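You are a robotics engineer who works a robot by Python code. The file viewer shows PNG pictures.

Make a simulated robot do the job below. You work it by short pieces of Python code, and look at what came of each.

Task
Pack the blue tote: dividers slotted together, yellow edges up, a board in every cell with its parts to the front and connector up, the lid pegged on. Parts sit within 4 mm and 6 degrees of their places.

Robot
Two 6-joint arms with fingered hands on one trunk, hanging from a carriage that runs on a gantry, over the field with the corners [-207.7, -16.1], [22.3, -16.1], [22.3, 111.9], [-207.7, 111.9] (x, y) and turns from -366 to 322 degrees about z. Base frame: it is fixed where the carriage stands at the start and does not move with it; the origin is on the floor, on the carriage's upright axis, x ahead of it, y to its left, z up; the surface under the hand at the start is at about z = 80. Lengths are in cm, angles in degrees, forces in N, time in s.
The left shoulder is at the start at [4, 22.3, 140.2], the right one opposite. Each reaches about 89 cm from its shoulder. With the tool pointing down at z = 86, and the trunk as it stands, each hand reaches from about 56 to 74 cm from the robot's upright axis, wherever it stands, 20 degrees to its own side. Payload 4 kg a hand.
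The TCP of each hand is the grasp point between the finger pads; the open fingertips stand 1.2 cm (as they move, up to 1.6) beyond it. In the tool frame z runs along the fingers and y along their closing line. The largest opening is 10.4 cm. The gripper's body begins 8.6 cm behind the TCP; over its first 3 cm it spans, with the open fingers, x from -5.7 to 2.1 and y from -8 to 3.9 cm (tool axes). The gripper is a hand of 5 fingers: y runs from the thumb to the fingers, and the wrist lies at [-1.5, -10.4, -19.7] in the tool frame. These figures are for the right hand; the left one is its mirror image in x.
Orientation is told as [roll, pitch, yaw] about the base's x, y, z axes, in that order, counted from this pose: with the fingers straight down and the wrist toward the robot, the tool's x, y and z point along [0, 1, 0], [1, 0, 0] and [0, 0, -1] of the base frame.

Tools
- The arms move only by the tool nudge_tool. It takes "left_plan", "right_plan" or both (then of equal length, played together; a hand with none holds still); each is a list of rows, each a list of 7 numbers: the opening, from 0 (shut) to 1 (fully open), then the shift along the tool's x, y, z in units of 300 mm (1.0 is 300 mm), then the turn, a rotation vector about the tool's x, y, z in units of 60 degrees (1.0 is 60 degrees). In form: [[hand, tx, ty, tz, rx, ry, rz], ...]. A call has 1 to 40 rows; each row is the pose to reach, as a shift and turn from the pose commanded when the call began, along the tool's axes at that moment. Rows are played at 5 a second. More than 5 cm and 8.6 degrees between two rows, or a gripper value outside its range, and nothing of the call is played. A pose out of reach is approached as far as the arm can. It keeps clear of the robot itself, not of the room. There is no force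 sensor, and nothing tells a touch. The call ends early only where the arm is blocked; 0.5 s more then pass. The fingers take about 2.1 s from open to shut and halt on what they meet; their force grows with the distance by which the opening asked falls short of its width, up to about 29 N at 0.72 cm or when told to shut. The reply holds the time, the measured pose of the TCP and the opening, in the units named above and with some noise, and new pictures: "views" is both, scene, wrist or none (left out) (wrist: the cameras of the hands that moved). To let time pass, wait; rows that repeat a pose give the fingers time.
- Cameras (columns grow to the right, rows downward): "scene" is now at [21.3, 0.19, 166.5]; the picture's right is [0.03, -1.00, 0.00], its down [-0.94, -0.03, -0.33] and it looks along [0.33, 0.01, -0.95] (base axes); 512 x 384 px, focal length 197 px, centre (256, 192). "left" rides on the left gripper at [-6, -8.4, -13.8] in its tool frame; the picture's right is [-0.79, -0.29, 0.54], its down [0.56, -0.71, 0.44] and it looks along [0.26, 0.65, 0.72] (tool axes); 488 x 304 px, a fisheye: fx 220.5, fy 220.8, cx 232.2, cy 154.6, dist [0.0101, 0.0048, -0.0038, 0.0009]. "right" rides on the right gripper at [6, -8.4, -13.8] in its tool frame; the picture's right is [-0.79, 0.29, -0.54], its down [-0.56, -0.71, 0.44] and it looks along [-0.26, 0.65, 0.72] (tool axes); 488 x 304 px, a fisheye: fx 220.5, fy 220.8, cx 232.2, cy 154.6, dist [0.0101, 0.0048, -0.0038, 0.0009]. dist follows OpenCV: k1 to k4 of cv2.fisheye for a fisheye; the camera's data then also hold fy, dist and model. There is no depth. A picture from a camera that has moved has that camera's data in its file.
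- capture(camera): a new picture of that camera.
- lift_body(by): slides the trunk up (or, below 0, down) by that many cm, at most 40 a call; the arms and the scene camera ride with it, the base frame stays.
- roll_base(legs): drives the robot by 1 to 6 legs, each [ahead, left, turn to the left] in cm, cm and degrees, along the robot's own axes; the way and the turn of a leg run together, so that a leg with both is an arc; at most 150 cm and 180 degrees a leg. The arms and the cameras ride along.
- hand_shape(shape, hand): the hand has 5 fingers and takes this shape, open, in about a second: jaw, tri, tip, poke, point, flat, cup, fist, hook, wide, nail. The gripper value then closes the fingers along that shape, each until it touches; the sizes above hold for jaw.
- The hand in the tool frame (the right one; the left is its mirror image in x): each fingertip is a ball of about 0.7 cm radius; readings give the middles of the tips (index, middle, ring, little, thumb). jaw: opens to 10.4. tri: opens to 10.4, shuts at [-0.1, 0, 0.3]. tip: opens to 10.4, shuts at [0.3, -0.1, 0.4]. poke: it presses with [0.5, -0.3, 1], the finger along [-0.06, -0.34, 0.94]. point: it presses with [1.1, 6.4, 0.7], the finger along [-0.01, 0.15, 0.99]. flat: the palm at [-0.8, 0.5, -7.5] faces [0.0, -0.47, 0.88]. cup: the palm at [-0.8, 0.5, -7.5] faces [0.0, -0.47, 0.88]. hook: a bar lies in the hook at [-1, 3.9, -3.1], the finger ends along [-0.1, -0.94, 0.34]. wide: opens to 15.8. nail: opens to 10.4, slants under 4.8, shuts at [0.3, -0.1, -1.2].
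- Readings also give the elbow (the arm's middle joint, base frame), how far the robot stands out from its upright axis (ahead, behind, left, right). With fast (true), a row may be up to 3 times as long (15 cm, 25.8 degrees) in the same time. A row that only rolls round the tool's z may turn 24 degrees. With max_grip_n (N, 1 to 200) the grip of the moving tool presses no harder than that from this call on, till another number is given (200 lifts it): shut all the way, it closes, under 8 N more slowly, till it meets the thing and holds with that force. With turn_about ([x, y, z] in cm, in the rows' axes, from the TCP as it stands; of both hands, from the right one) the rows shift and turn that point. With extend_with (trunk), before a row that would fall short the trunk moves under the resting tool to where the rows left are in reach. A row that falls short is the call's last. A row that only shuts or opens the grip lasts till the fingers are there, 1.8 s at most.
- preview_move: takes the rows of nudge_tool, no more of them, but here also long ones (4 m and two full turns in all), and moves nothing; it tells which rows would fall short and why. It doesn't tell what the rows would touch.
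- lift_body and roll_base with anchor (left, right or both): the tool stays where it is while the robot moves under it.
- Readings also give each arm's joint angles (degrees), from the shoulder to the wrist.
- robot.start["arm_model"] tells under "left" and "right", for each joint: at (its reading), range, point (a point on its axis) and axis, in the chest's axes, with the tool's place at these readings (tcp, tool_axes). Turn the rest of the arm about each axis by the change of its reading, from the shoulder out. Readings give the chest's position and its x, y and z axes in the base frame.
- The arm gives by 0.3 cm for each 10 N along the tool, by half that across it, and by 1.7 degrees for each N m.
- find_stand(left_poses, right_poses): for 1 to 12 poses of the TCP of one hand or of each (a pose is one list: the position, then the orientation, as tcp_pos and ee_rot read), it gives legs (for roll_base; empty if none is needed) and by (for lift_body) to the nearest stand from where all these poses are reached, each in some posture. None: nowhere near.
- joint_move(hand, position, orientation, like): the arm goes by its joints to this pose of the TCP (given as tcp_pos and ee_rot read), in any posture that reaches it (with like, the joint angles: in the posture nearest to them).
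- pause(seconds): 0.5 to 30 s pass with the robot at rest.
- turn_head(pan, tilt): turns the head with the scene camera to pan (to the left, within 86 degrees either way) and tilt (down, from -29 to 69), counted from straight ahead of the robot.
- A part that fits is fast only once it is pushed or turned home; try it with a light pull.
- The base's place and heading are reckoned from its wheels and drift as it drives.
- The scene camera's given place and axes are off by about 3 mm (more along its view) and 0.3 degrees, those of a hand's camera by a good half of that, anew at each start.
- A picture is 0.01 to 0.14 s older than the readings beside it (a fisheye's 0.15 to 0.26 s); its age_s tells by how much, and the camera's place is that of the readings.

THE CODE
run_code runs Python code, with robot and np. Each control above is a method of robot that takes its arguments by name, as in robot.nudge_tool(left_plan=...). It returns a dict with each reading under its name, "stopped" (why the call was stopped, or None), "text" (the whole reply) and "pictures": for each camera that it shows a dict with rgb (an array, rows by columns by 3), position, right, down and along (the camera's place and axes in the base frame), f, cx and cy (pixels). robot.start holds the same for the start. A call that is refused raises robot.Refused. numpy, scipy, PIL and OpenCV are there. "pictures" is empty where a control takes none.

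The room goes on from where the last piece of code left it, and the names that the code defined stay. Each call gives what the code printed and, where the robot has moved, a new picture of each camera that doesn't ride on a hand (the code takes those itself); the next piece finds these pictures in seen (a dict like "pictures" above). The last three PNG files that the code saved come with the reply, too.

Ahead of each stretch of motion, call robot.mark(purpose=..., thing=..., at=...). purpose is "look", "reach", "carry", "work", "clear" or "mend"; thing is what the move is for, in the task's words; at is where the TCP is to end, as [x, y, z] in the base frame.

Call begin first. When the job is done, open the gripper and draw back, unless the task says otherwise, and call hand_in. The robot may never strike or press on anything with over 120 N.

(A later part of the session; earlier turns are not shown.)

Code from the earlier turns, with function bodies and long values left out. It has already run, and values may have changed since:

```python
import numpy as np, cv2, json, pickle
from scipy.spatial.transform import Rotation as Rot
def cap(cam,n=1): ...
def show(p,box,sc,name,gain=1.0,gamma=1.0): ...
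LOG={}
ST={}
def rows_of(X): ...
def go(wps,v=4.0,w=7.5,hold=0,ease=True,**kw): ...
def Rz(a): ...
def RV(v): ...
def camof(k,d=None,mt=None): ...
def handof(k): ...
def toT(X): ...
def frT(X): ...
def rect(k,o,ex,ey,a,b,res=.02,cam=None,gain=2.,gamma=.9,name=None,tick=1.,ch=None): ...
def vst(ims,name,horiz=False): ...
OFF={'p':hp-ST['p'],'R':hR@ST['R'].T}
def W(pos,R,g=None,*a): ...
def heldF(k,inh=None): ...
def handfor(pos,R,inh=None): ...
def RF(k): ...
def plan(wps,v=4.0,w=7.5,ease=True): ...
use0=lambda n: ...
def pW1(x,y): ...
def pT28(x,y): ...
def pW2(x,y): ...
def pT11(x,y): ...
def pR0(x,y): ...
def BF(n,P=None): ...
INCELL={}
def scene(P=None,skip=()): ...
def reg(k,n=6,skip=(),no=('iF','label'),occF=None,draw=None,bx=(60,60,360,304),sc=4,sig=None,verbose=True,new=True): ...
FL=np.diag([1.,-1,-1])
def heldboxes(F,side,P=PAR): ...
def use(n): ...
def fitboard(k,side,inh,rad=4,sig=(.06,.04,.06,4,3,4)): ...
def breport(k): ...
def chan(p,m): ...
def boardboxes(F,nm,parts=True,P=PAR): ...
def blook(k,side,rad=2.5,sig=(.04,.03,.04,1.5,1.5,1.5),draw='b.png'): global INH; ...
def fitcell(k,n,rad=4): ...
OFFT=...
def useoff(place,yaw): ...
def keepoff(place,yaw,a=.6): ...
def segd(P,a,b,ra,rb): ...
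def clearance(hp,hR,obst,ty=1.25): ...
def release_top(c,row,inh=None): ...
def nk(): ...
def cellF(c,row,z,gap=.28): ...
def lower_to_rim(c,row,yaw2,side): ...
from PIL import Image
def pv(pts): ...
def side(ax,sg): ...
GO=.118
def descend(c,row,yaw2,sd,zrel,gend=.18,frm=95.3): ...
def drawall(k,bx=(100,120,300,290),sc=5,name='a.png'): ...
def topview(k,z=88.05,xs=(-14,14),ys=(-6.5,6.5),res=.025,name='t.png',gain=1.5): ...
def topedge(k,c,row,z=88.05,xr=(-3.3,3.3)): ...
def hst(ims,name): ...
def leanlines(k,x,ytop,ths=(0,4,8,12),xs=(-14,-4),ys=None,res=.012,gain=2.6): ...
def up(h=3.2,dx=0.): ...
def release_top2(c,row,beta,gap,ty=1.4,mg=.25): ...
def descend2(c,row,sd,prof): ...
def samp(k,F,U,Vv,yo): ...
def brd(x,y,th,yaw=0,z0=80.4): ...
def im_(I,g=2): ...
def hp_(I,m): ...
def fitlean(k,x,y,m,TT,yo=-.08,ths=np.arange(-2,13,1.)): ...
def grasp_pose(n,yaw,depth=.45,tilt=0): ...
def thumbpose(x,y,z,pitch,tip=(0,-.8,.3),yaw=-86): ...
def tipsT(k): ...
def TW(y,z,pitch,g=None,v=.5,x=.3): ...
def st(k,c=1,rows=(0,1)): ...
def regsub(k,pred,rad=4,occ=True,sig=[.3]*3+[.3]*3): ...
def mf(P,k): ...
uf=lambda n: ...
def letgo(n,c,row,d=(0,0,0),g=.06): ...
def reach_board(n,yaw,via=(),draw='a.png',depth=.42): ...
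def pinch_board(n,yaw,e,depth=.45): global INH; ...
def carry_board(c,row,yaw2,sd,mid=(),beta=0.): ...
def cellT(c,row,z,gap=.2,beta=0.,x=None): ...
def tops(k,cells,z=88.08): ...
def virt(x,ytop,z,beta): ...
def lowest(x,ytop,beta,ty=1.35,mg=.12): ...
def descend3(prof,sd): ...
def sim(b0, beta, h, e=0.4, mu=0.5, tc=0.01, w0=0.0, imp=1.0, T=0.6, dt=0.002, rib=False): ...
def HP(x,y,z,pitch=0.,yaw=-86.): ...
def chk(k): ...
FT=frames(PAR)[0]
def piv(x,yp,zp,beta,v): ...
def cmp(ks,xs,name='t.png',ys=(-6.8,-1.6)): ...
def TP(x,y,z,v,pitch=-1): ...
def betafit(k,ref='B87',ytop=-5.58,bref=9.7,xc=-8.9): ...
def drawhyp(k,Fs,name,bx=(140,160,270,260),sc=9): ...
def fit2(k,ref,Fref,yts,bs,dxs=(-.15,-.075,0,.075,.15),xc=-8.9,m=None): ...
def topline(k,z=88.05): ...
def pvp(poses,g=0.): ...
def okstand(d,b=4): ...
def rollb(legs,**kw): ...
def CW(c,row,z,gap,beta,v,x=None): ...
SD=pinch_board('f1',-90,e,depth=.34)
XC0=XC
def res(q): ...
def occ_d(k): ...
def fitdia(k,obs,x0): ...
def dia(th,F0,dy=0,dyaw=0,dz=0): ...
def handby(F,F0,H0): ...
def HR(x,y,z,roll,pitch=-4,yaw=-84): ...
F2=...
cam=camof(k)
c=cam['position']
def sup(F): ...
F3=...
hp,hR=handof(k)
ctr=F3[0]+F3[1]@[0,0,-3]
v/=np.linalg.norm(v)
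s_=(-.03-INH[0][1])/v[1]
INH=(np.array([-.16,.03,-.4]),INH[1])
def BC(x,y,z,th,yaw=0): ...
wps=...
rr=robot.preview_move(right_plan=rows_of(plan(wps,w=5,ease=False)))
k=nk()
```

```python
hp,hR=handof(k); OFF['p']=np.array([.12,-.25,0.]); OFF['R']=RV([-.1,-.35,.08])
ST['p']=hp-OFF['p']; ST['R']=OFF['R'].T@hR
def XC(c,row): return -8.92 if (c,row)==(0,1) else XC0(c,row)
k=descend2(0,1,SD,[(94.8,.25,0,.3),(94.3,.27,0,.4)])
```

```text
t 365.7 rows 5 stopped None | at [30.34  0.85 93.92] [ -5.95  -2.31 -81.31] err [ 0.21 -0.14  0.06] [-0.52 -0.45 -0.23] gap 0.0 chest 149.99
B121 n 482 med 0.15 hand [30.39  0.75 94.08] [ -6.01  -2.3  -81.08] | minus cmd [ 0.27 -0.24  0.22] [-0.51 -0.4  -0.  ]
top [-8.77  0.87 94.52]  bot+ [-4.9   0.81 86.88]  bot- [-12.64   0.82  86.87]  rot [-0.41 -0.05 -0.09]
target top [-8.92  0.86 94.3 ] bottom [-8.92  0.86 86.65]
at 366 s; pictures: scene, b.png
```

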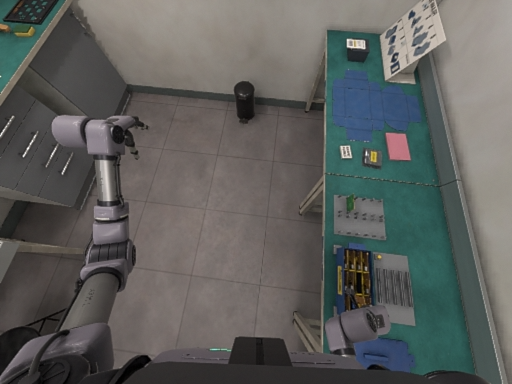

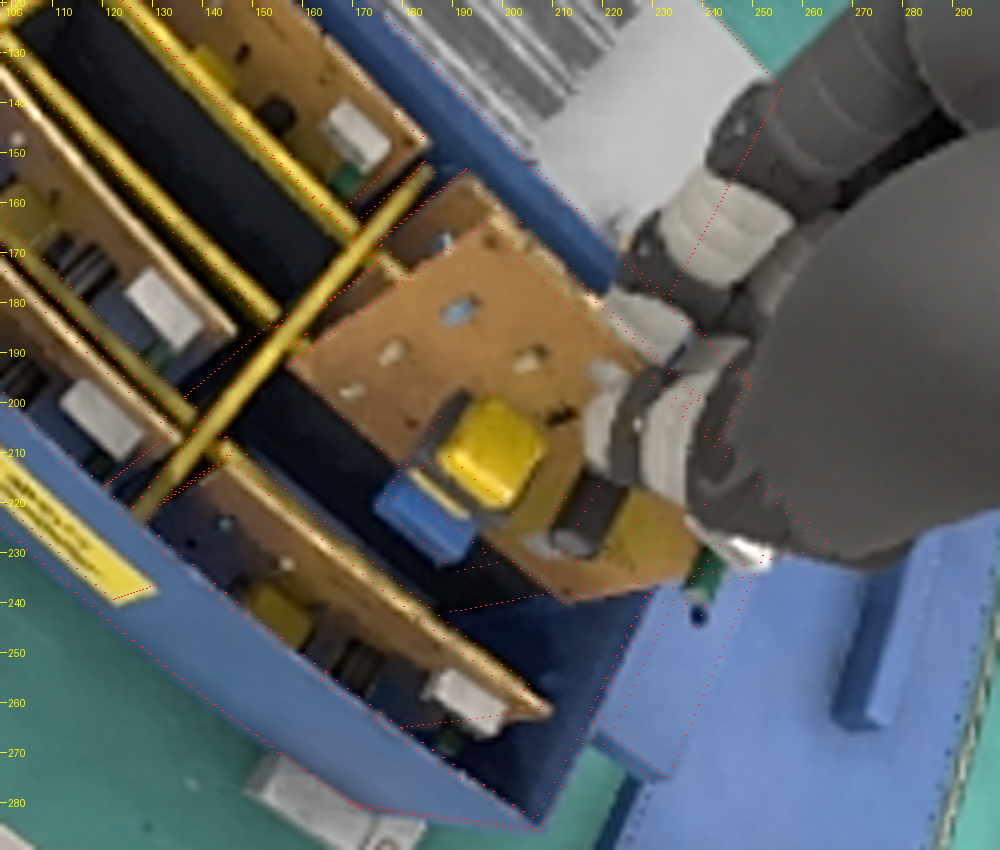

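```python
k=descend2(0,1,SD,[(94.,.27,0,.4),(93.,.28,0,.7),(91.5,.3,0,1.),(89.8,.22,-.5,1.),(89.,.1,-1.5,.8)])
print(LOG[k]['tips'][[0,1,4]]); tops(k,[(0,0),(0,2),(1,1)])
for b,g in((-1,0),(-2,0),(-2.5,0)):
    F=cellT(0,1,88.08,g,b); hp,hR=handfor(*F); print(b,g,toT(F[0]),toT(hp),'thumb',[round(clearance(hp,hR,[frT([-8.8,3.62,88.08])],ty=ty),2) for ty in(.6,1.0)],'fing',[round(clearance(hp,hR,[frT([x,-1.58,88.1]) for x in(-7.8,-9.5)],ty=ty),2) for ty in(.6,1.0)])
```

```text
t 367.6 rows 9 stopped None | at [30.2   0.77 88.33] [ -6.    -3.25 -81.26] err [ 0.23 -0.47  0.  ] [-0.36 -0.6  -0.27] gap 0.0 chest 149.99
B122 n 352 med 0.14 hand [30.08  0.84 88.41] [ -6.16  -3.06 -81.01] | minus cmd [ 0.1  -0.4   0.08] [-0.19 -0.41 -0.04]
top [-9.08  0.97 88.86]  bot+ [-5.21  0.81 81.21]  bot- [-12.95   0.81  81.21]  rot [-1.18 -0.02 -0.03]
target top [-8.92  1.13 89.  ] bottom [-8.92  0.93 81.35]
[[ 0.57  0.66  0.36]
 [-0.98  0.49  0.33]
 [-0.04 -0.46  0.31]]
[(0, 0, 13, 3.66, 'lean -3.7'), (1, 1, 16, 1.57, 'lean 6.8')] camera [ -2.9  11.1 101. ]
-1 0 [-8.92  1.19 88.08] [-8.77  1.21 87.63] thumb [np.float64(0.25), np.float64(-0.08)] fing [np.float64(-0.03), np.float64(-0.13)]
-2 0 [-8.92  1.26 88.08] [-8.77  1.27 87.63] thumb [np.float64(0.18), np.float64(-0.16)] fing [np.float64(0.05), np.float64(-0.04)]
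-2.5 0 [-8.92  1.29 88.08] [-8.77  1.3  87.63] thumb [np.float64(0.14), np.float64(-0.2)] fing [np.float64(0.09), np.float64(-0.0)]
at 368 s; pictures: scene, b.png
```

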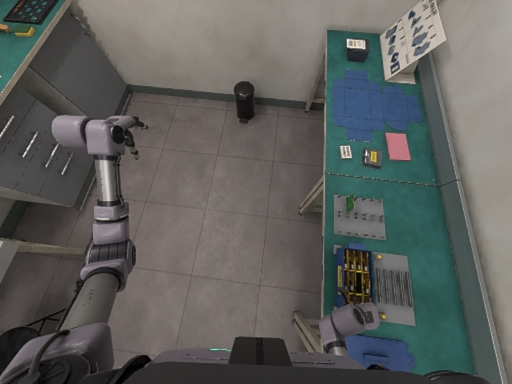

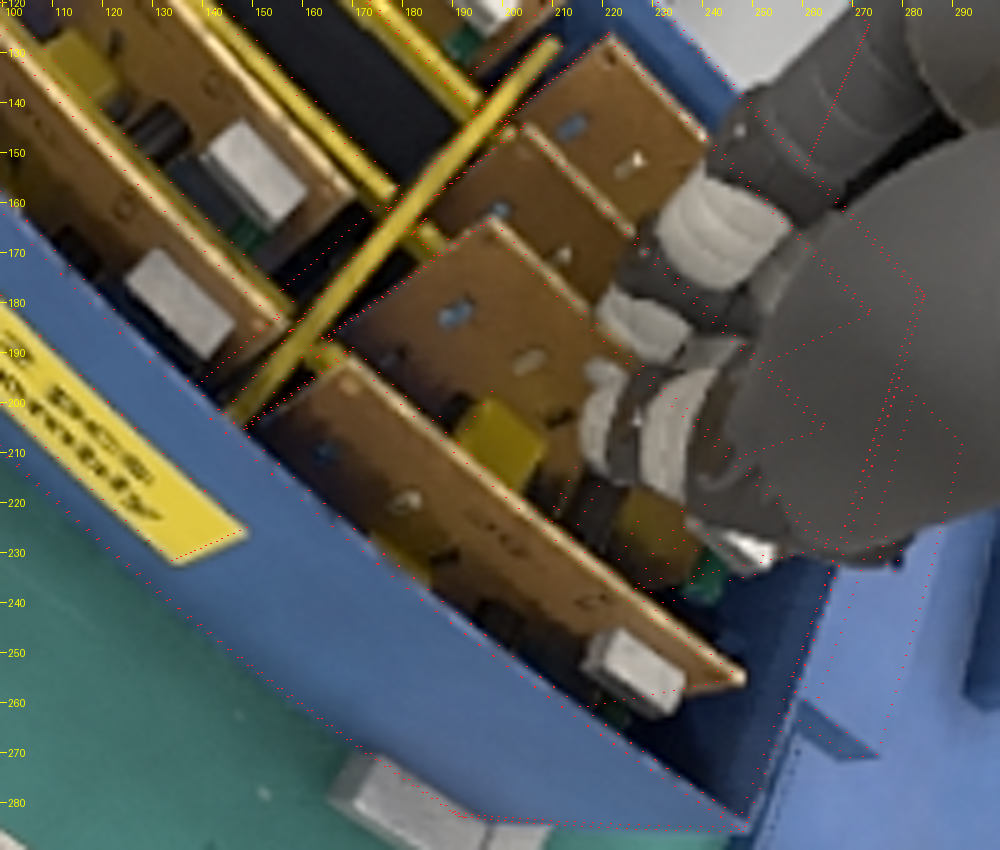

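```python
def XC(c,row): return -8.88 if (c,row)==(0,1) else XC0(c,row)
OFF['p']=np.array([.12,-.37,.08])
k=descend2(0,1,SD,[(88.6,.02,-2,.4),(88.12,0,-2,.4)])
print(LOG[k]['tips'][[0,1,4]]); tops(k,[(0,0),(0,2),(1,1)]); cmp([k],(-14,0),ys=(-6.5,6.2))
```

```text
t 368.7 rows 5 stopped None | at [30.45  1.07 87.62] [ -6.27  -4.02 -81.21] err [ 0.29 -0.42  0.03] [-0.34 -0.47 -0.27] gap 0.0 chest 150.0
B123 n 322 med 0.14 hand [30.4   1.06 87.72] [ -6.48  -3.94 -80.93] | minus cmd [ 0.24 -0.44  0.12] [-0.3  -0.25 -0.  ]
top [-8.76  1.19 88.17]  bot+ [-4.91  0.91 80.51]  bot- [-12.65   0.91  80.53]  rot [-2.11  0.16  0.03]
target top [-8.88  1.26 88.12] bottom [-8.88  0.99 80.47]
[[ 0.57  0.66  0.36]
 [-0.98  0.49  0.33]
 [-0.04 -0.46  0.31]]
[(0, 0, 9, 3.66, 'lean -3.7'), (1, 1, 16, 1.56, 'lean 6.6')] camera [ -2.6  11.5 100.1]
[array([ -2.59,  11.5 , 100.14])]
at 369 s; pictures: scene, b.png, t.png
```

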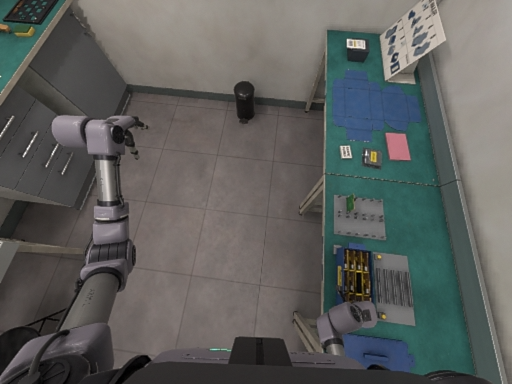

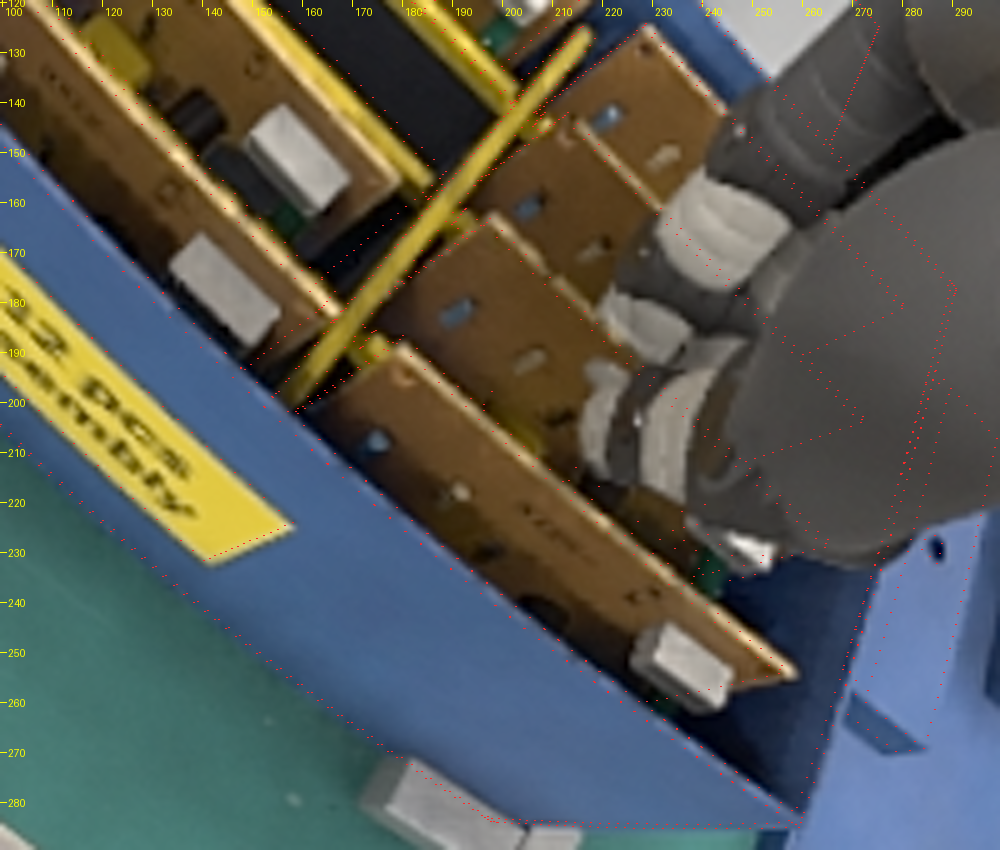

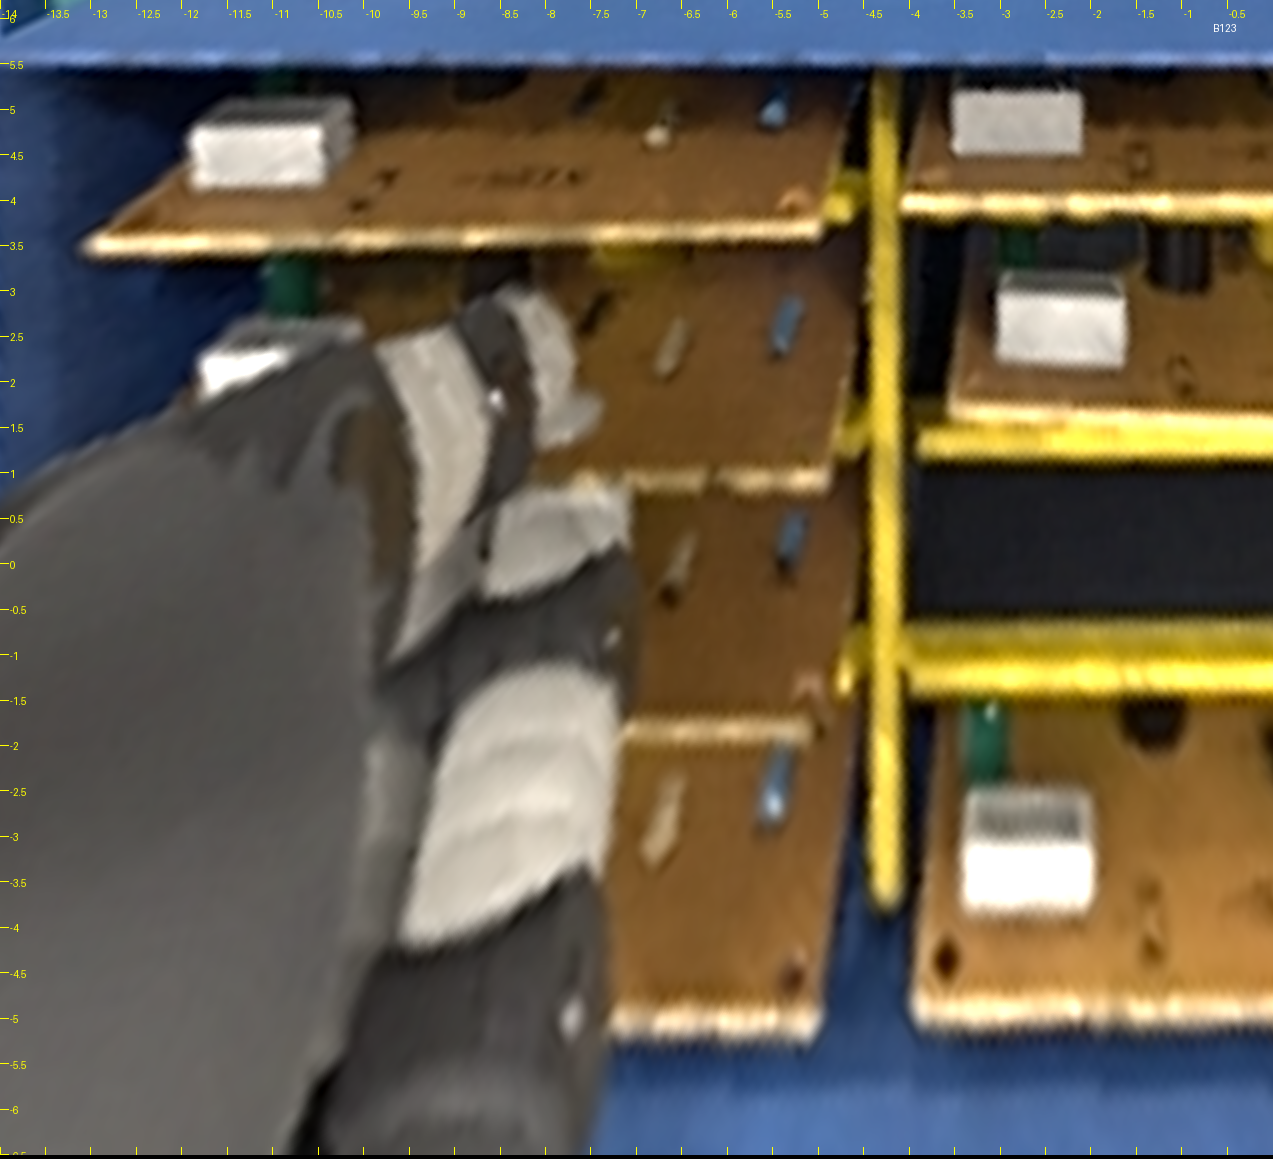

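```python
r=go([(ST['p']+[-.04,.1,-.28],ST['R'],None,.3)],hold=2,ease=False)
k=nk(); reg(k,occF=heldF); breport(k); print(LOG[k]['tips'][[0,1,4]])
cmp(['B123',k],(-14,0),ys=(-3,4.6))
```

```text
t 369.4 rows 3 stopped None | at [30.37  1.1  87.53] [ -6.24  -4.06 -81.24] err [ 0.25 -0.5   0.22] [-0.37 -0.5  -0.3 ] gap 0.0 chest 150.0
B124 n 314 med 0.15 hand [30.4   1.11 87.67] [ -6.44  -4.03 -80.92] | minus cmd [ 0.28 -0.49  0.36] [-0.38 -0.3   0.01]
top [-8.76  1.24 88.12]  bot+ [-4.91  0.95 80.46]  bot- [-12.65   0.95  80.48]  rot [-2.19  0.11  0.04]
[[ 0.57  0.66  0.36]
 [-0.98  0.49  0.33]
 [-0.04 -0.46  0.31]]
[array([ -2.59,  11.5 , 100.14]), array([ -2.6 ,  11.57, 100.08])]
at 369 s; pictures: scene, t.png
```

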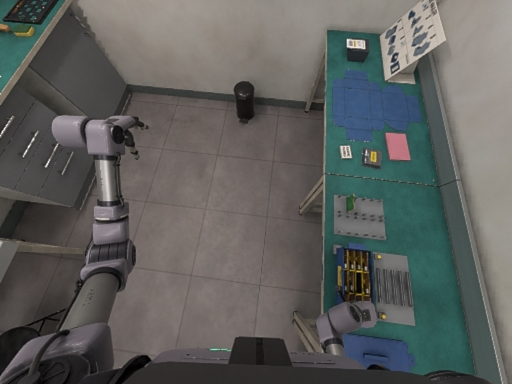

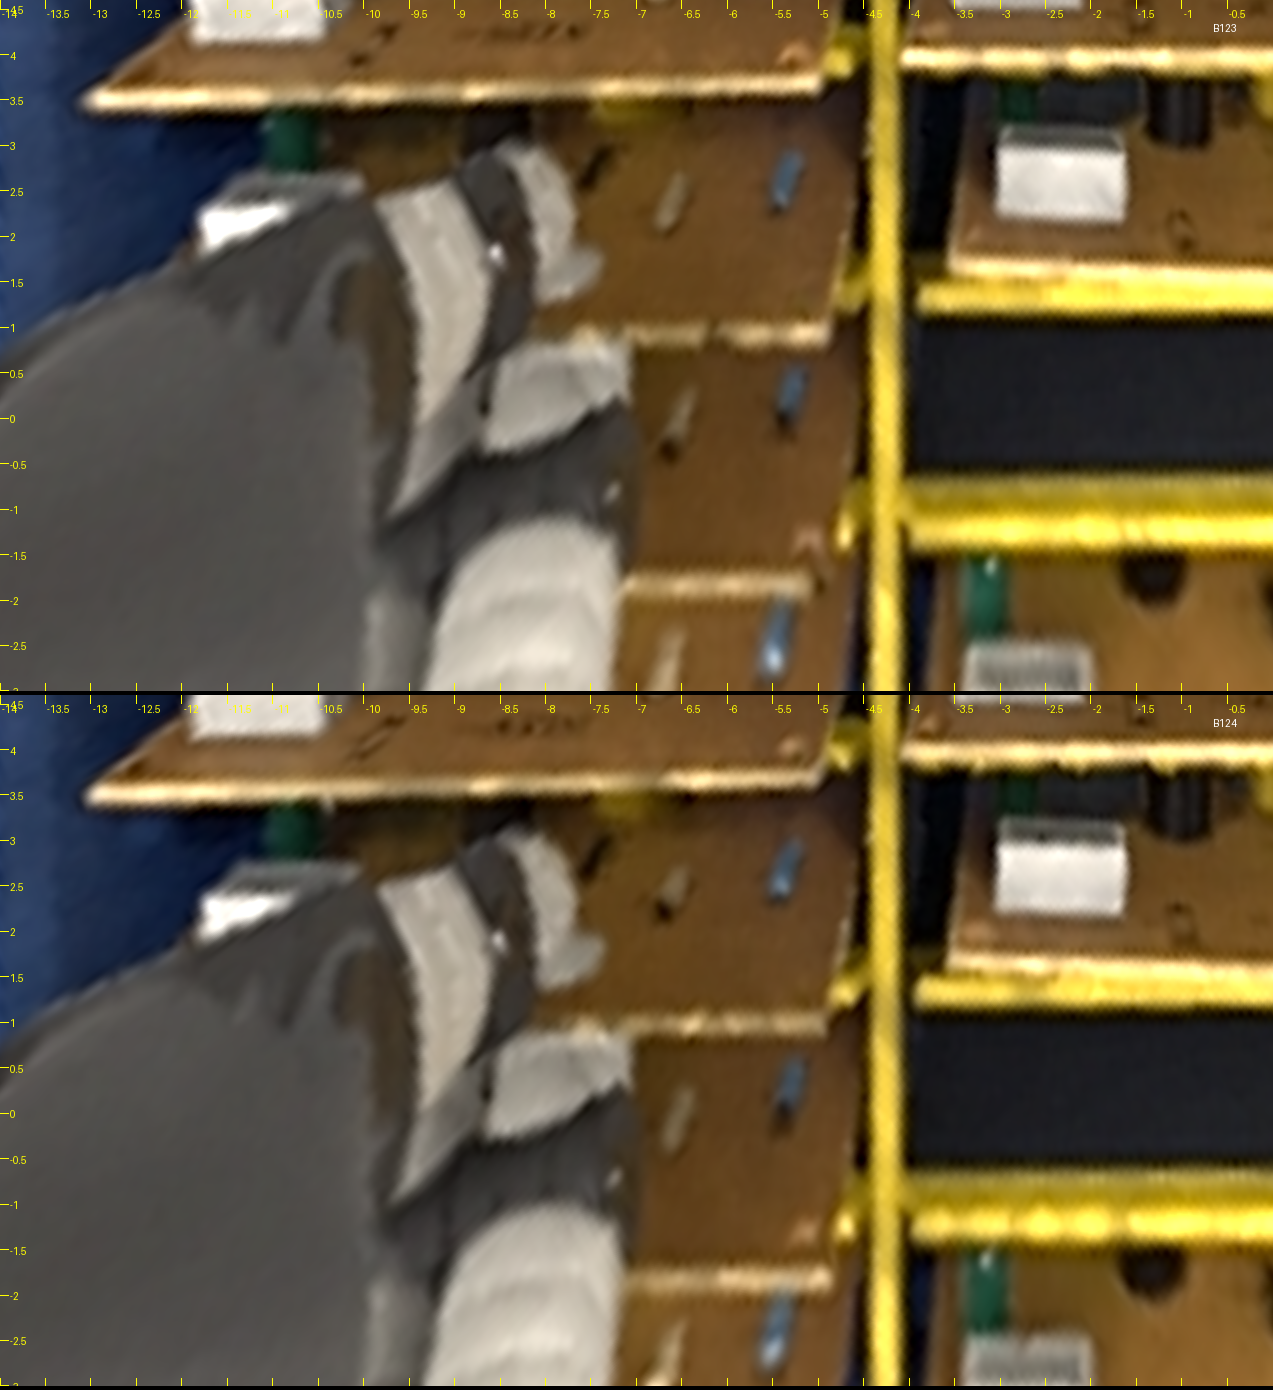

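```python
r=letgo('f1',0,1,d=(0,0,.16),g=.05)
INCELL['f1']=(np.array([-8.78,1.2,88.1]),RV([-1,0,0])); INCELL['n5']=(np.array([.35,1.56,88.08]),RV([-6,0,-2.5]))
OFF['p']=np.array([.17,-.33,.03]); OFF['R']=RV([-.15,-.35,.05])
p0=ST['p'].copy(); R_=ST['R'].copy()
robot.mark(purpose='mend',thing='board',at=list(map(float,frT([.35,1.15,87.8]))))
wps=[(p0+[0,0,.8],R_,None,.5),(p0+[0,0,2.],R_,None,1.2),W(*HP(-4,1.4,90.7,1,-81),.09,2.5),W(*HP(.35,1.55,89.4,3,-81),None,1.5)]
rr=robot.preview_move(right_plan=rows_of(plan(wps,ease=False))); print(rr['text'][:100])
r=go(wps,hold=2,ease=False)
k=nk(); reg(k,verbose=False); print(k,toT(handof(k)[0]),tipsT(k),OFF['p']); tops(k,[(0,0),(0,1),(0,2),(1,1),(1,0),(2,1)])
topview(k,res=.02,z=88.08)
```

```text
t 370.9 None gap 0.51
every row is in reach
right fingertips at the last pose, as now bent (base frame): [[40.1, 0.5, 88.9
t 373.2 rows 10 stopped None | at [39.33  1.2  89.44] [  0.42   2.66 -81.49] err [ 0.14 -0.53  0.07] [-0.46 -0.34 -0.45] gap 0.94 chest 149.99
B125 [ 0.31  1.54 89.53] [[ 1.07  0.46 89.05]
 [-0.47  0.13 89.08]
 [ 0.13  2.78 89.21]] [ 0.13 -0.34  0.16]
[(0, 0, 15, 3.78, 'lean -2.2'), (0, 1, 15, 1.2, 'lean 1.1'), (0, 2, 7, -1.68, 'lean 1.7'), (1, 1, 4, 1.5, 'lean 5.7'), (1, 0, 15, 4.06, 'lean 1.4'), (2, 1, 15, 1.12, 'lean -0.1')] camera [  5.   10.1 103.8]
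at 373 s; pictures: scene, t.png
```

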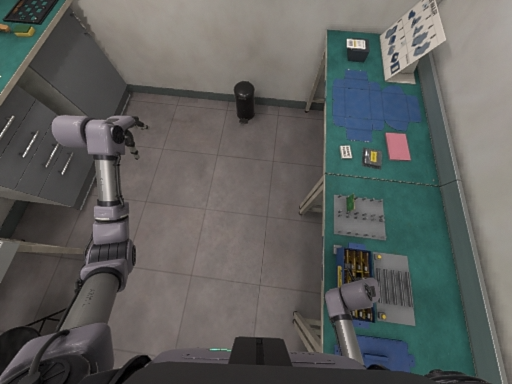

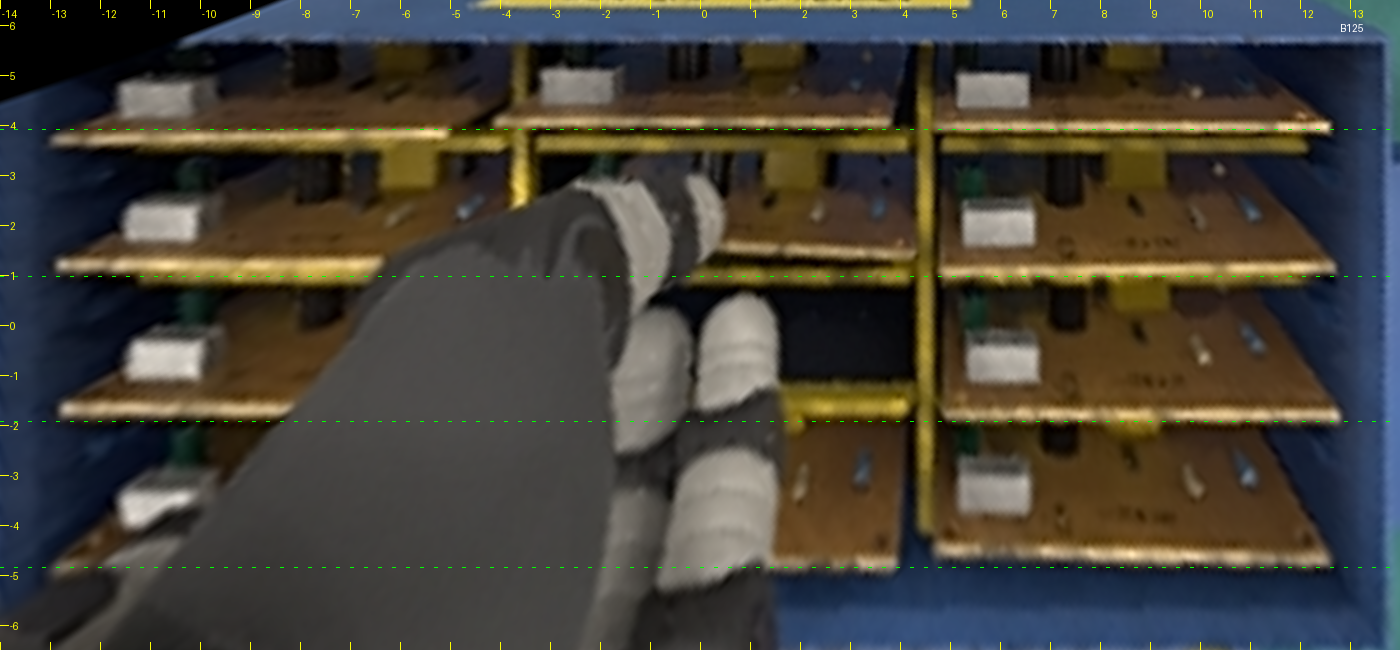

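```python
OFF['p']=np.array([.15,-.33,.1]); OFF['R']=RV([-.3,-.3,-.15])
wps=[W(*HP(.33,1.45,88.4,3,-80.3),None,.7),W(*HP(.33,1.14,87.8,3,-80),None,.5)]
r=go(wps,hold=0,ease=False)
r=go([(ST['p'],ST['R'],0.0)],hold=2,max_grip_n=8)
k=nk(); reg(k,verbose=False); print(k,toT(handof(k)[0]),tipsT(k),OFF['p'])
t_=LOG[k]['tips']; assert t_[1,1]-t_[4,1]>.7 and toT(handof(k)[0])[2]<87.93
r=go([(ST['p']+[0,0,.3],ST['R'],None,.3),(ST['p']+[-.35,0,.33],ST['R'],None,.3)],w=4,hold=2,ease=False)
k=nk(); reg(k,verbose=False); print(k,toT(handof(k)[0]),tipsT(k),OFF['p'])
vst([rect(k,frT([0,0,88.38]),FT[1][:,0],FT[1][:,1],(-5,9),(-1,6),res=.011,gain=2.2,tick=.5)[0]],'t.png')
```

```text
t 374.3 rows 3 stopped None | at [39.36  0.73 87.98] [  0.42   3.04 -80.31] err [ 0.17 -0.59  0.28] [-0.23 -0.18 -0.47] gap 0.94 chest 149.99
t 375.6 rows 3 stopped None | at [39.37  0.7  87.98] [  0.43   3.   -80.32] err [ 0.18 -0.62  0.28] [-0.27 -0.2  -0.48] gap 0.04 chest 149.99
B126 [ 0.34  1.07 87.87] [[ 1.02  0.62 87.34]
 [-0.62  0.32 87.62]
 [ 0.24  1.73 87.71]] [ 0.16 -0.4   0.17]
t 376.8 rows 5 stopped None | at [39.03  0.95 88.07] [  0.45   3.06 -80.3 ] err [ 0.19 -0.38  0.04] [-0.21 -0.21 -0.46] gap 0.03 chest 149.99
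B127 [-0.03  1.1  88.08] [[ 0.65  0.65 87.54]
 [-0.89  0.39 87.71]
 [-0.13  1.75 87.91]] [ 0.14 -0.37  0.05]
at 377 s; pictures: scene, t.png
```

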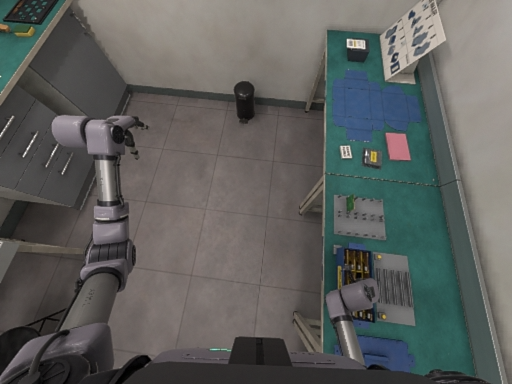

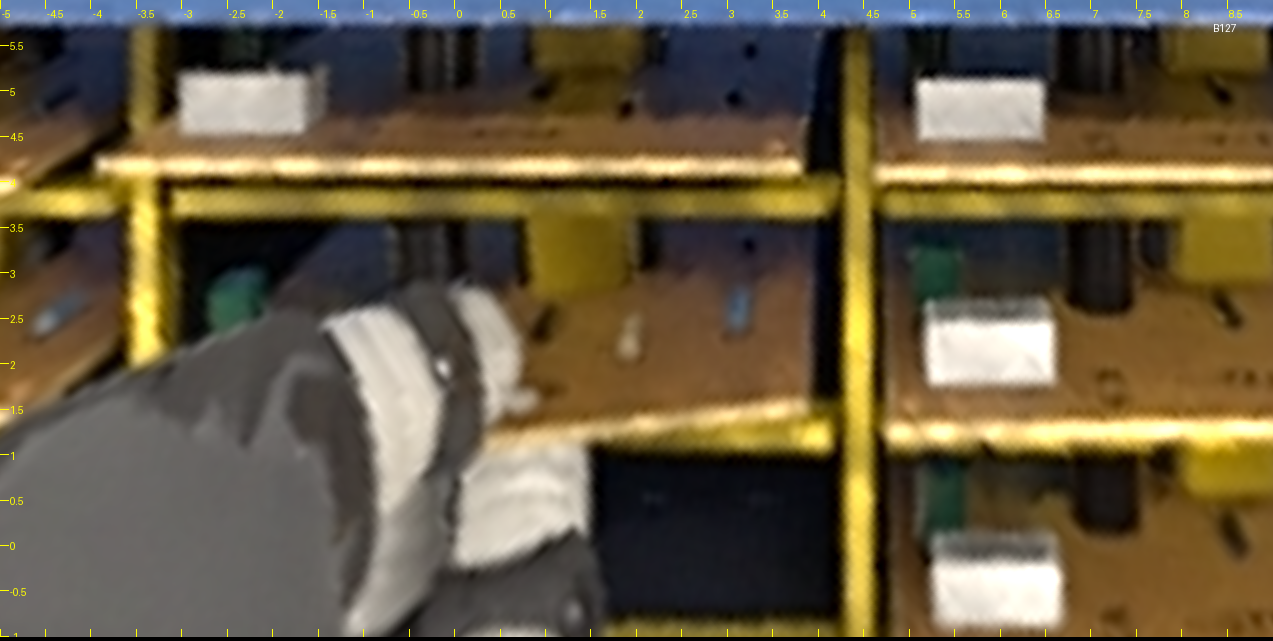

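```python
r=go([(ST['p']+[0,0,.05],Rz(-6.3)@ST['R'],None,.3)],w=4,hold=2,ease=False)
k=nk(); reg(k,verbose=False); print(k,toT(handof(k)[0]),tipsT(k),OFF['p'])
vst([rect(k,frT([0,0,88.33]),FT[1][:,0],FT[1][:,1],(-5,9),(-1,6),res=.011,gain=2.2,tick=.5)[0]],'t.png')
```

```text
t 378.0 rows 4 stopped None | at [38.84  0.89 88.14] [  0.59   3.02 -86.32] err [-0.   -0.43  0.06] [-0.26 -0.33 -0.19] gap 0.02 chest 149.99
B128 [-0.02  1.16 88.19] [[ 0.6   0.64 87.66]
 [-0.95  0.54 87.82]
 [-0.06  1.82 88.03]] [ 0.15 -0.31  0.11]
at 378 s; pictures: scene, t.png
```

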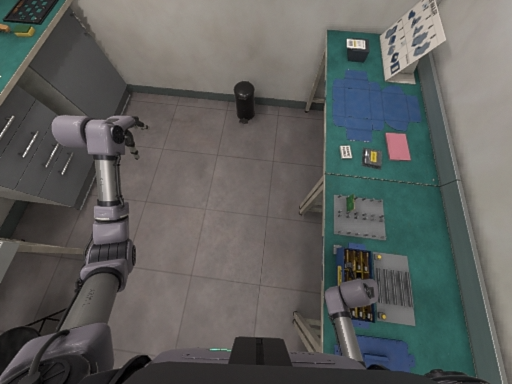

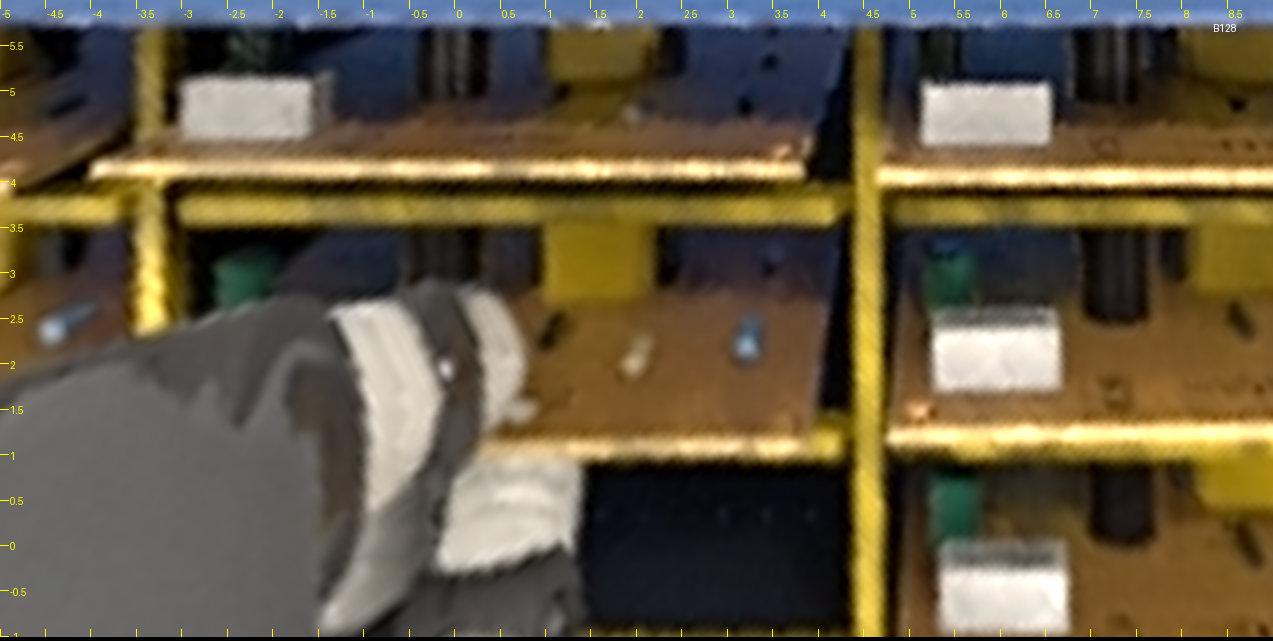

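```python
r=go([(ST['p']+[0,0,-.5],ST['R'],None,.25)],hold=0,ease=False)
r=letgo('n5',1,1,g=.06)
INCELL['n5']=(np.array([.03,1.12,88.1]),RV([0,0,0])); INCELL['n2']=(np.array([-8.92,3.78,88.1]),RV([2.2,0,1])); INCELL['n3']=(np.array([-8.75,-1.68,88.1]),RV([-1.7,0,0]))
k=nk(); reg(k,verbose=False); print(toT(handof(k)[0]),tipsT(k)); cmp([k],(-5,9),ys=(-1,6))
OFFT['rack',-90]=np.array([-.05,-.27,.12])
p0=ST['p'].copy()
r=go([(p0+[0,-.05,.7],ST['R'],None,.6),(p0+[0,-.05,1.6],ST['R'],None,1.)],ease=False)
e=reach_board('f2',-90,via=[(ST['p']+[2.5,0,3.],ST['R'],GO,3.)],depth=.36)
```

```text
t 378.7 rows 2 stopped None | at [38.99  0.79 87.79] [  0.56   3.15 -86.19] err [ 0.15 -0.53  0.21] [-0.14 -0.29 -0.06] gap 0.02 chest 150.0
t 380.3 None gap 0.54
[-0.01  1.01 87.81] [[ 0.67  0.17 87.4 ]
 [-0.92 -0.07 87.41]
 [-0.12  2.1  87.47]]
[array([  5.33,   9.  , 102.11])]
t 381.1 rows 2 stopped None | at [39.03  0.82 89.45] [  0.51   3.01 -86.19] err [ 0.19 -0.46  0.27] [-0.28 -0.25 -0.06] gap 0.66 chest 149.99
t 384.2 rows 15 stopped None | at [74.12  0.03 87.92] [  0.17   0.14 -87.58] err [ 0.17 -0.49  0.15] [-0.2  -0.36 -0.57] gap 1.19 chest 149.99
B130 n 42 med 0.15 hand [73.82  0.21 87.97] [ -0.02  -0.12 -87.25] | minus cmd [-0.14 -0.31  0.2 ] [-0.47 -0.18 -0.24]
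board top in hand [ 0.09 -0.11 -0.28]
at 384 s; pictures: scene, t.png, a.png
```

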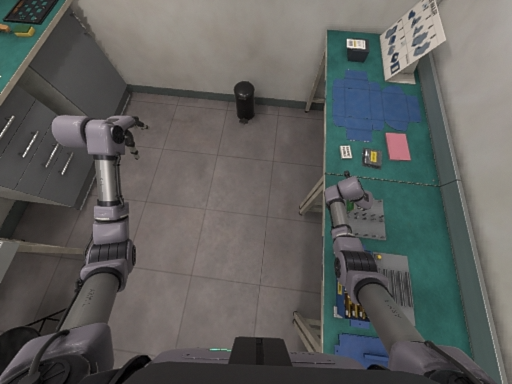

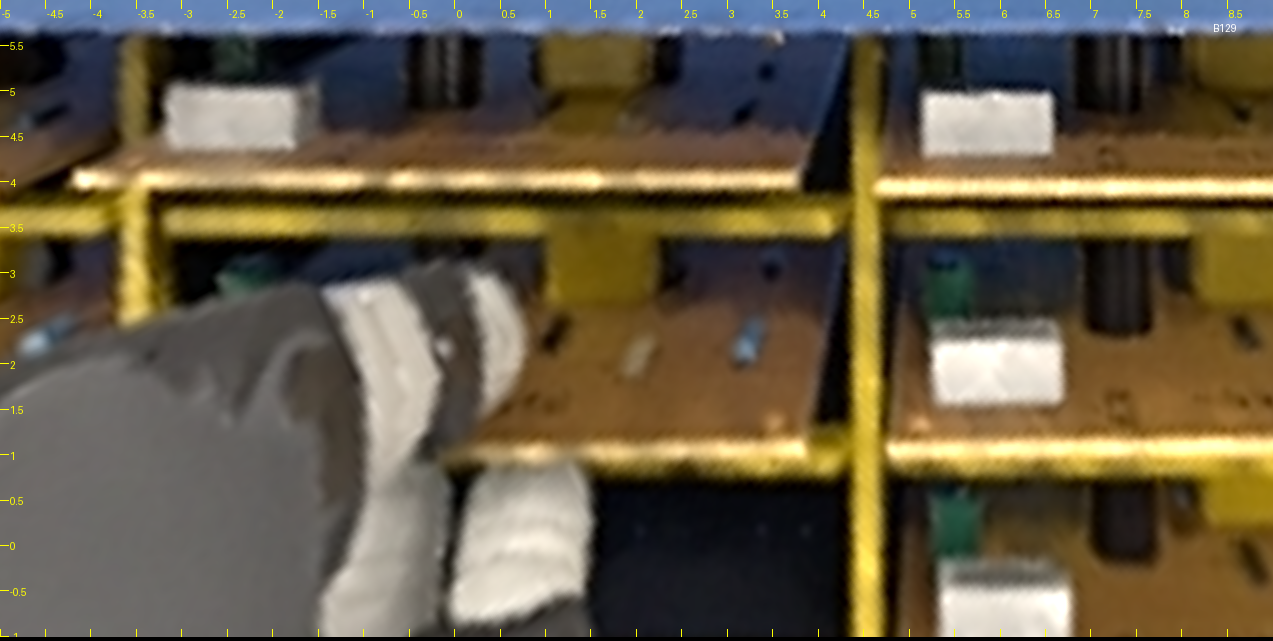

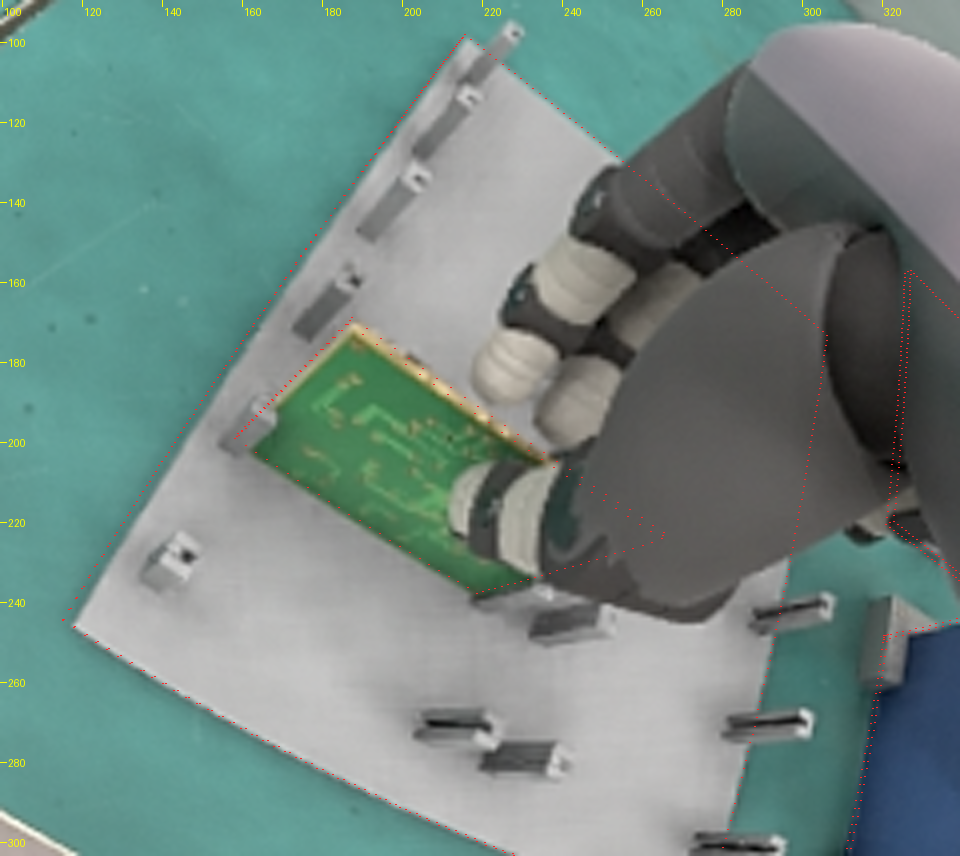

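```python
ims=[]
for q in ('B13','B18','B29','B39','B51','B111'):
    print(q,camof(q)['position'].round(1))
    ims.append(rect(q,[0,0,80.9],[1,0,0],[0,1,0],(3,23),(-29,9),res=.06,gain=1.4,tick=2.)[0])
hst(ims,'a.png')
p=cap('scene',10); LOG['S1']=p; show(p,(320,310,430,384),10,'b.png',gain=1.3)
```

```text
B13 [ 35.9   6.7 110. ]
B18 [ 35.2   4.1 110.1]
B29 [ 45.6  10.4 109.5]
B39 [ 42.6 -11.6 110. ]
B51 [ 53.4   4.4 110.5]
B111 [ 35.1  10.2 110.3]
at 384 s; pictures: b.png
```

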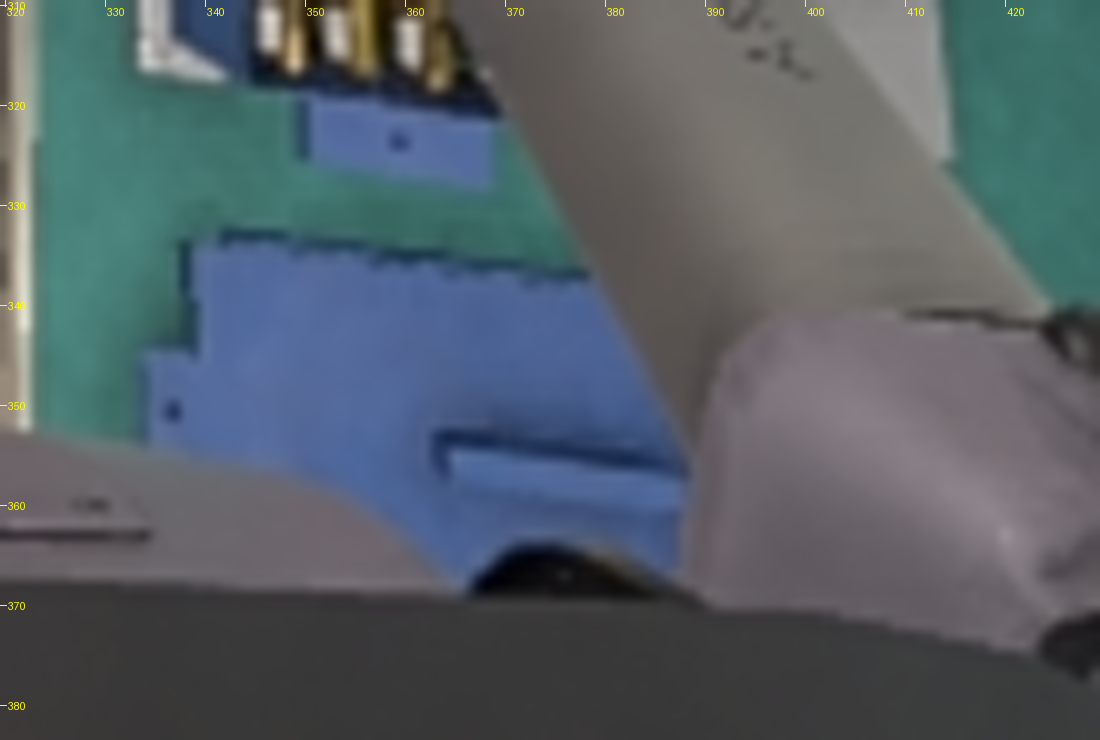

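```python
hst(ims,'l.png'); print([i.size for i in ims])
w=sum(i.size[0] for i in ims[:3]); 
def grid(ims,nc,name):
    w,h=max(i.size[0] for i in ims),max(i.size[1] for i in ims); nr=(len(ims)+nc-1)//nc; G=Image.new('RGB',(w*nc,h*nr))
    for j,i in enumerate(ims): G.paste(i,((j%nc)*w,(j//nc)*h))
    G.save(name)
grid(ims,3,'m.png')
```

```text
[(334, 634), (334, 634), (334, 634), (334, 634), (334, 634), (334, 634)]
at 384 s; pictures: m.png
```

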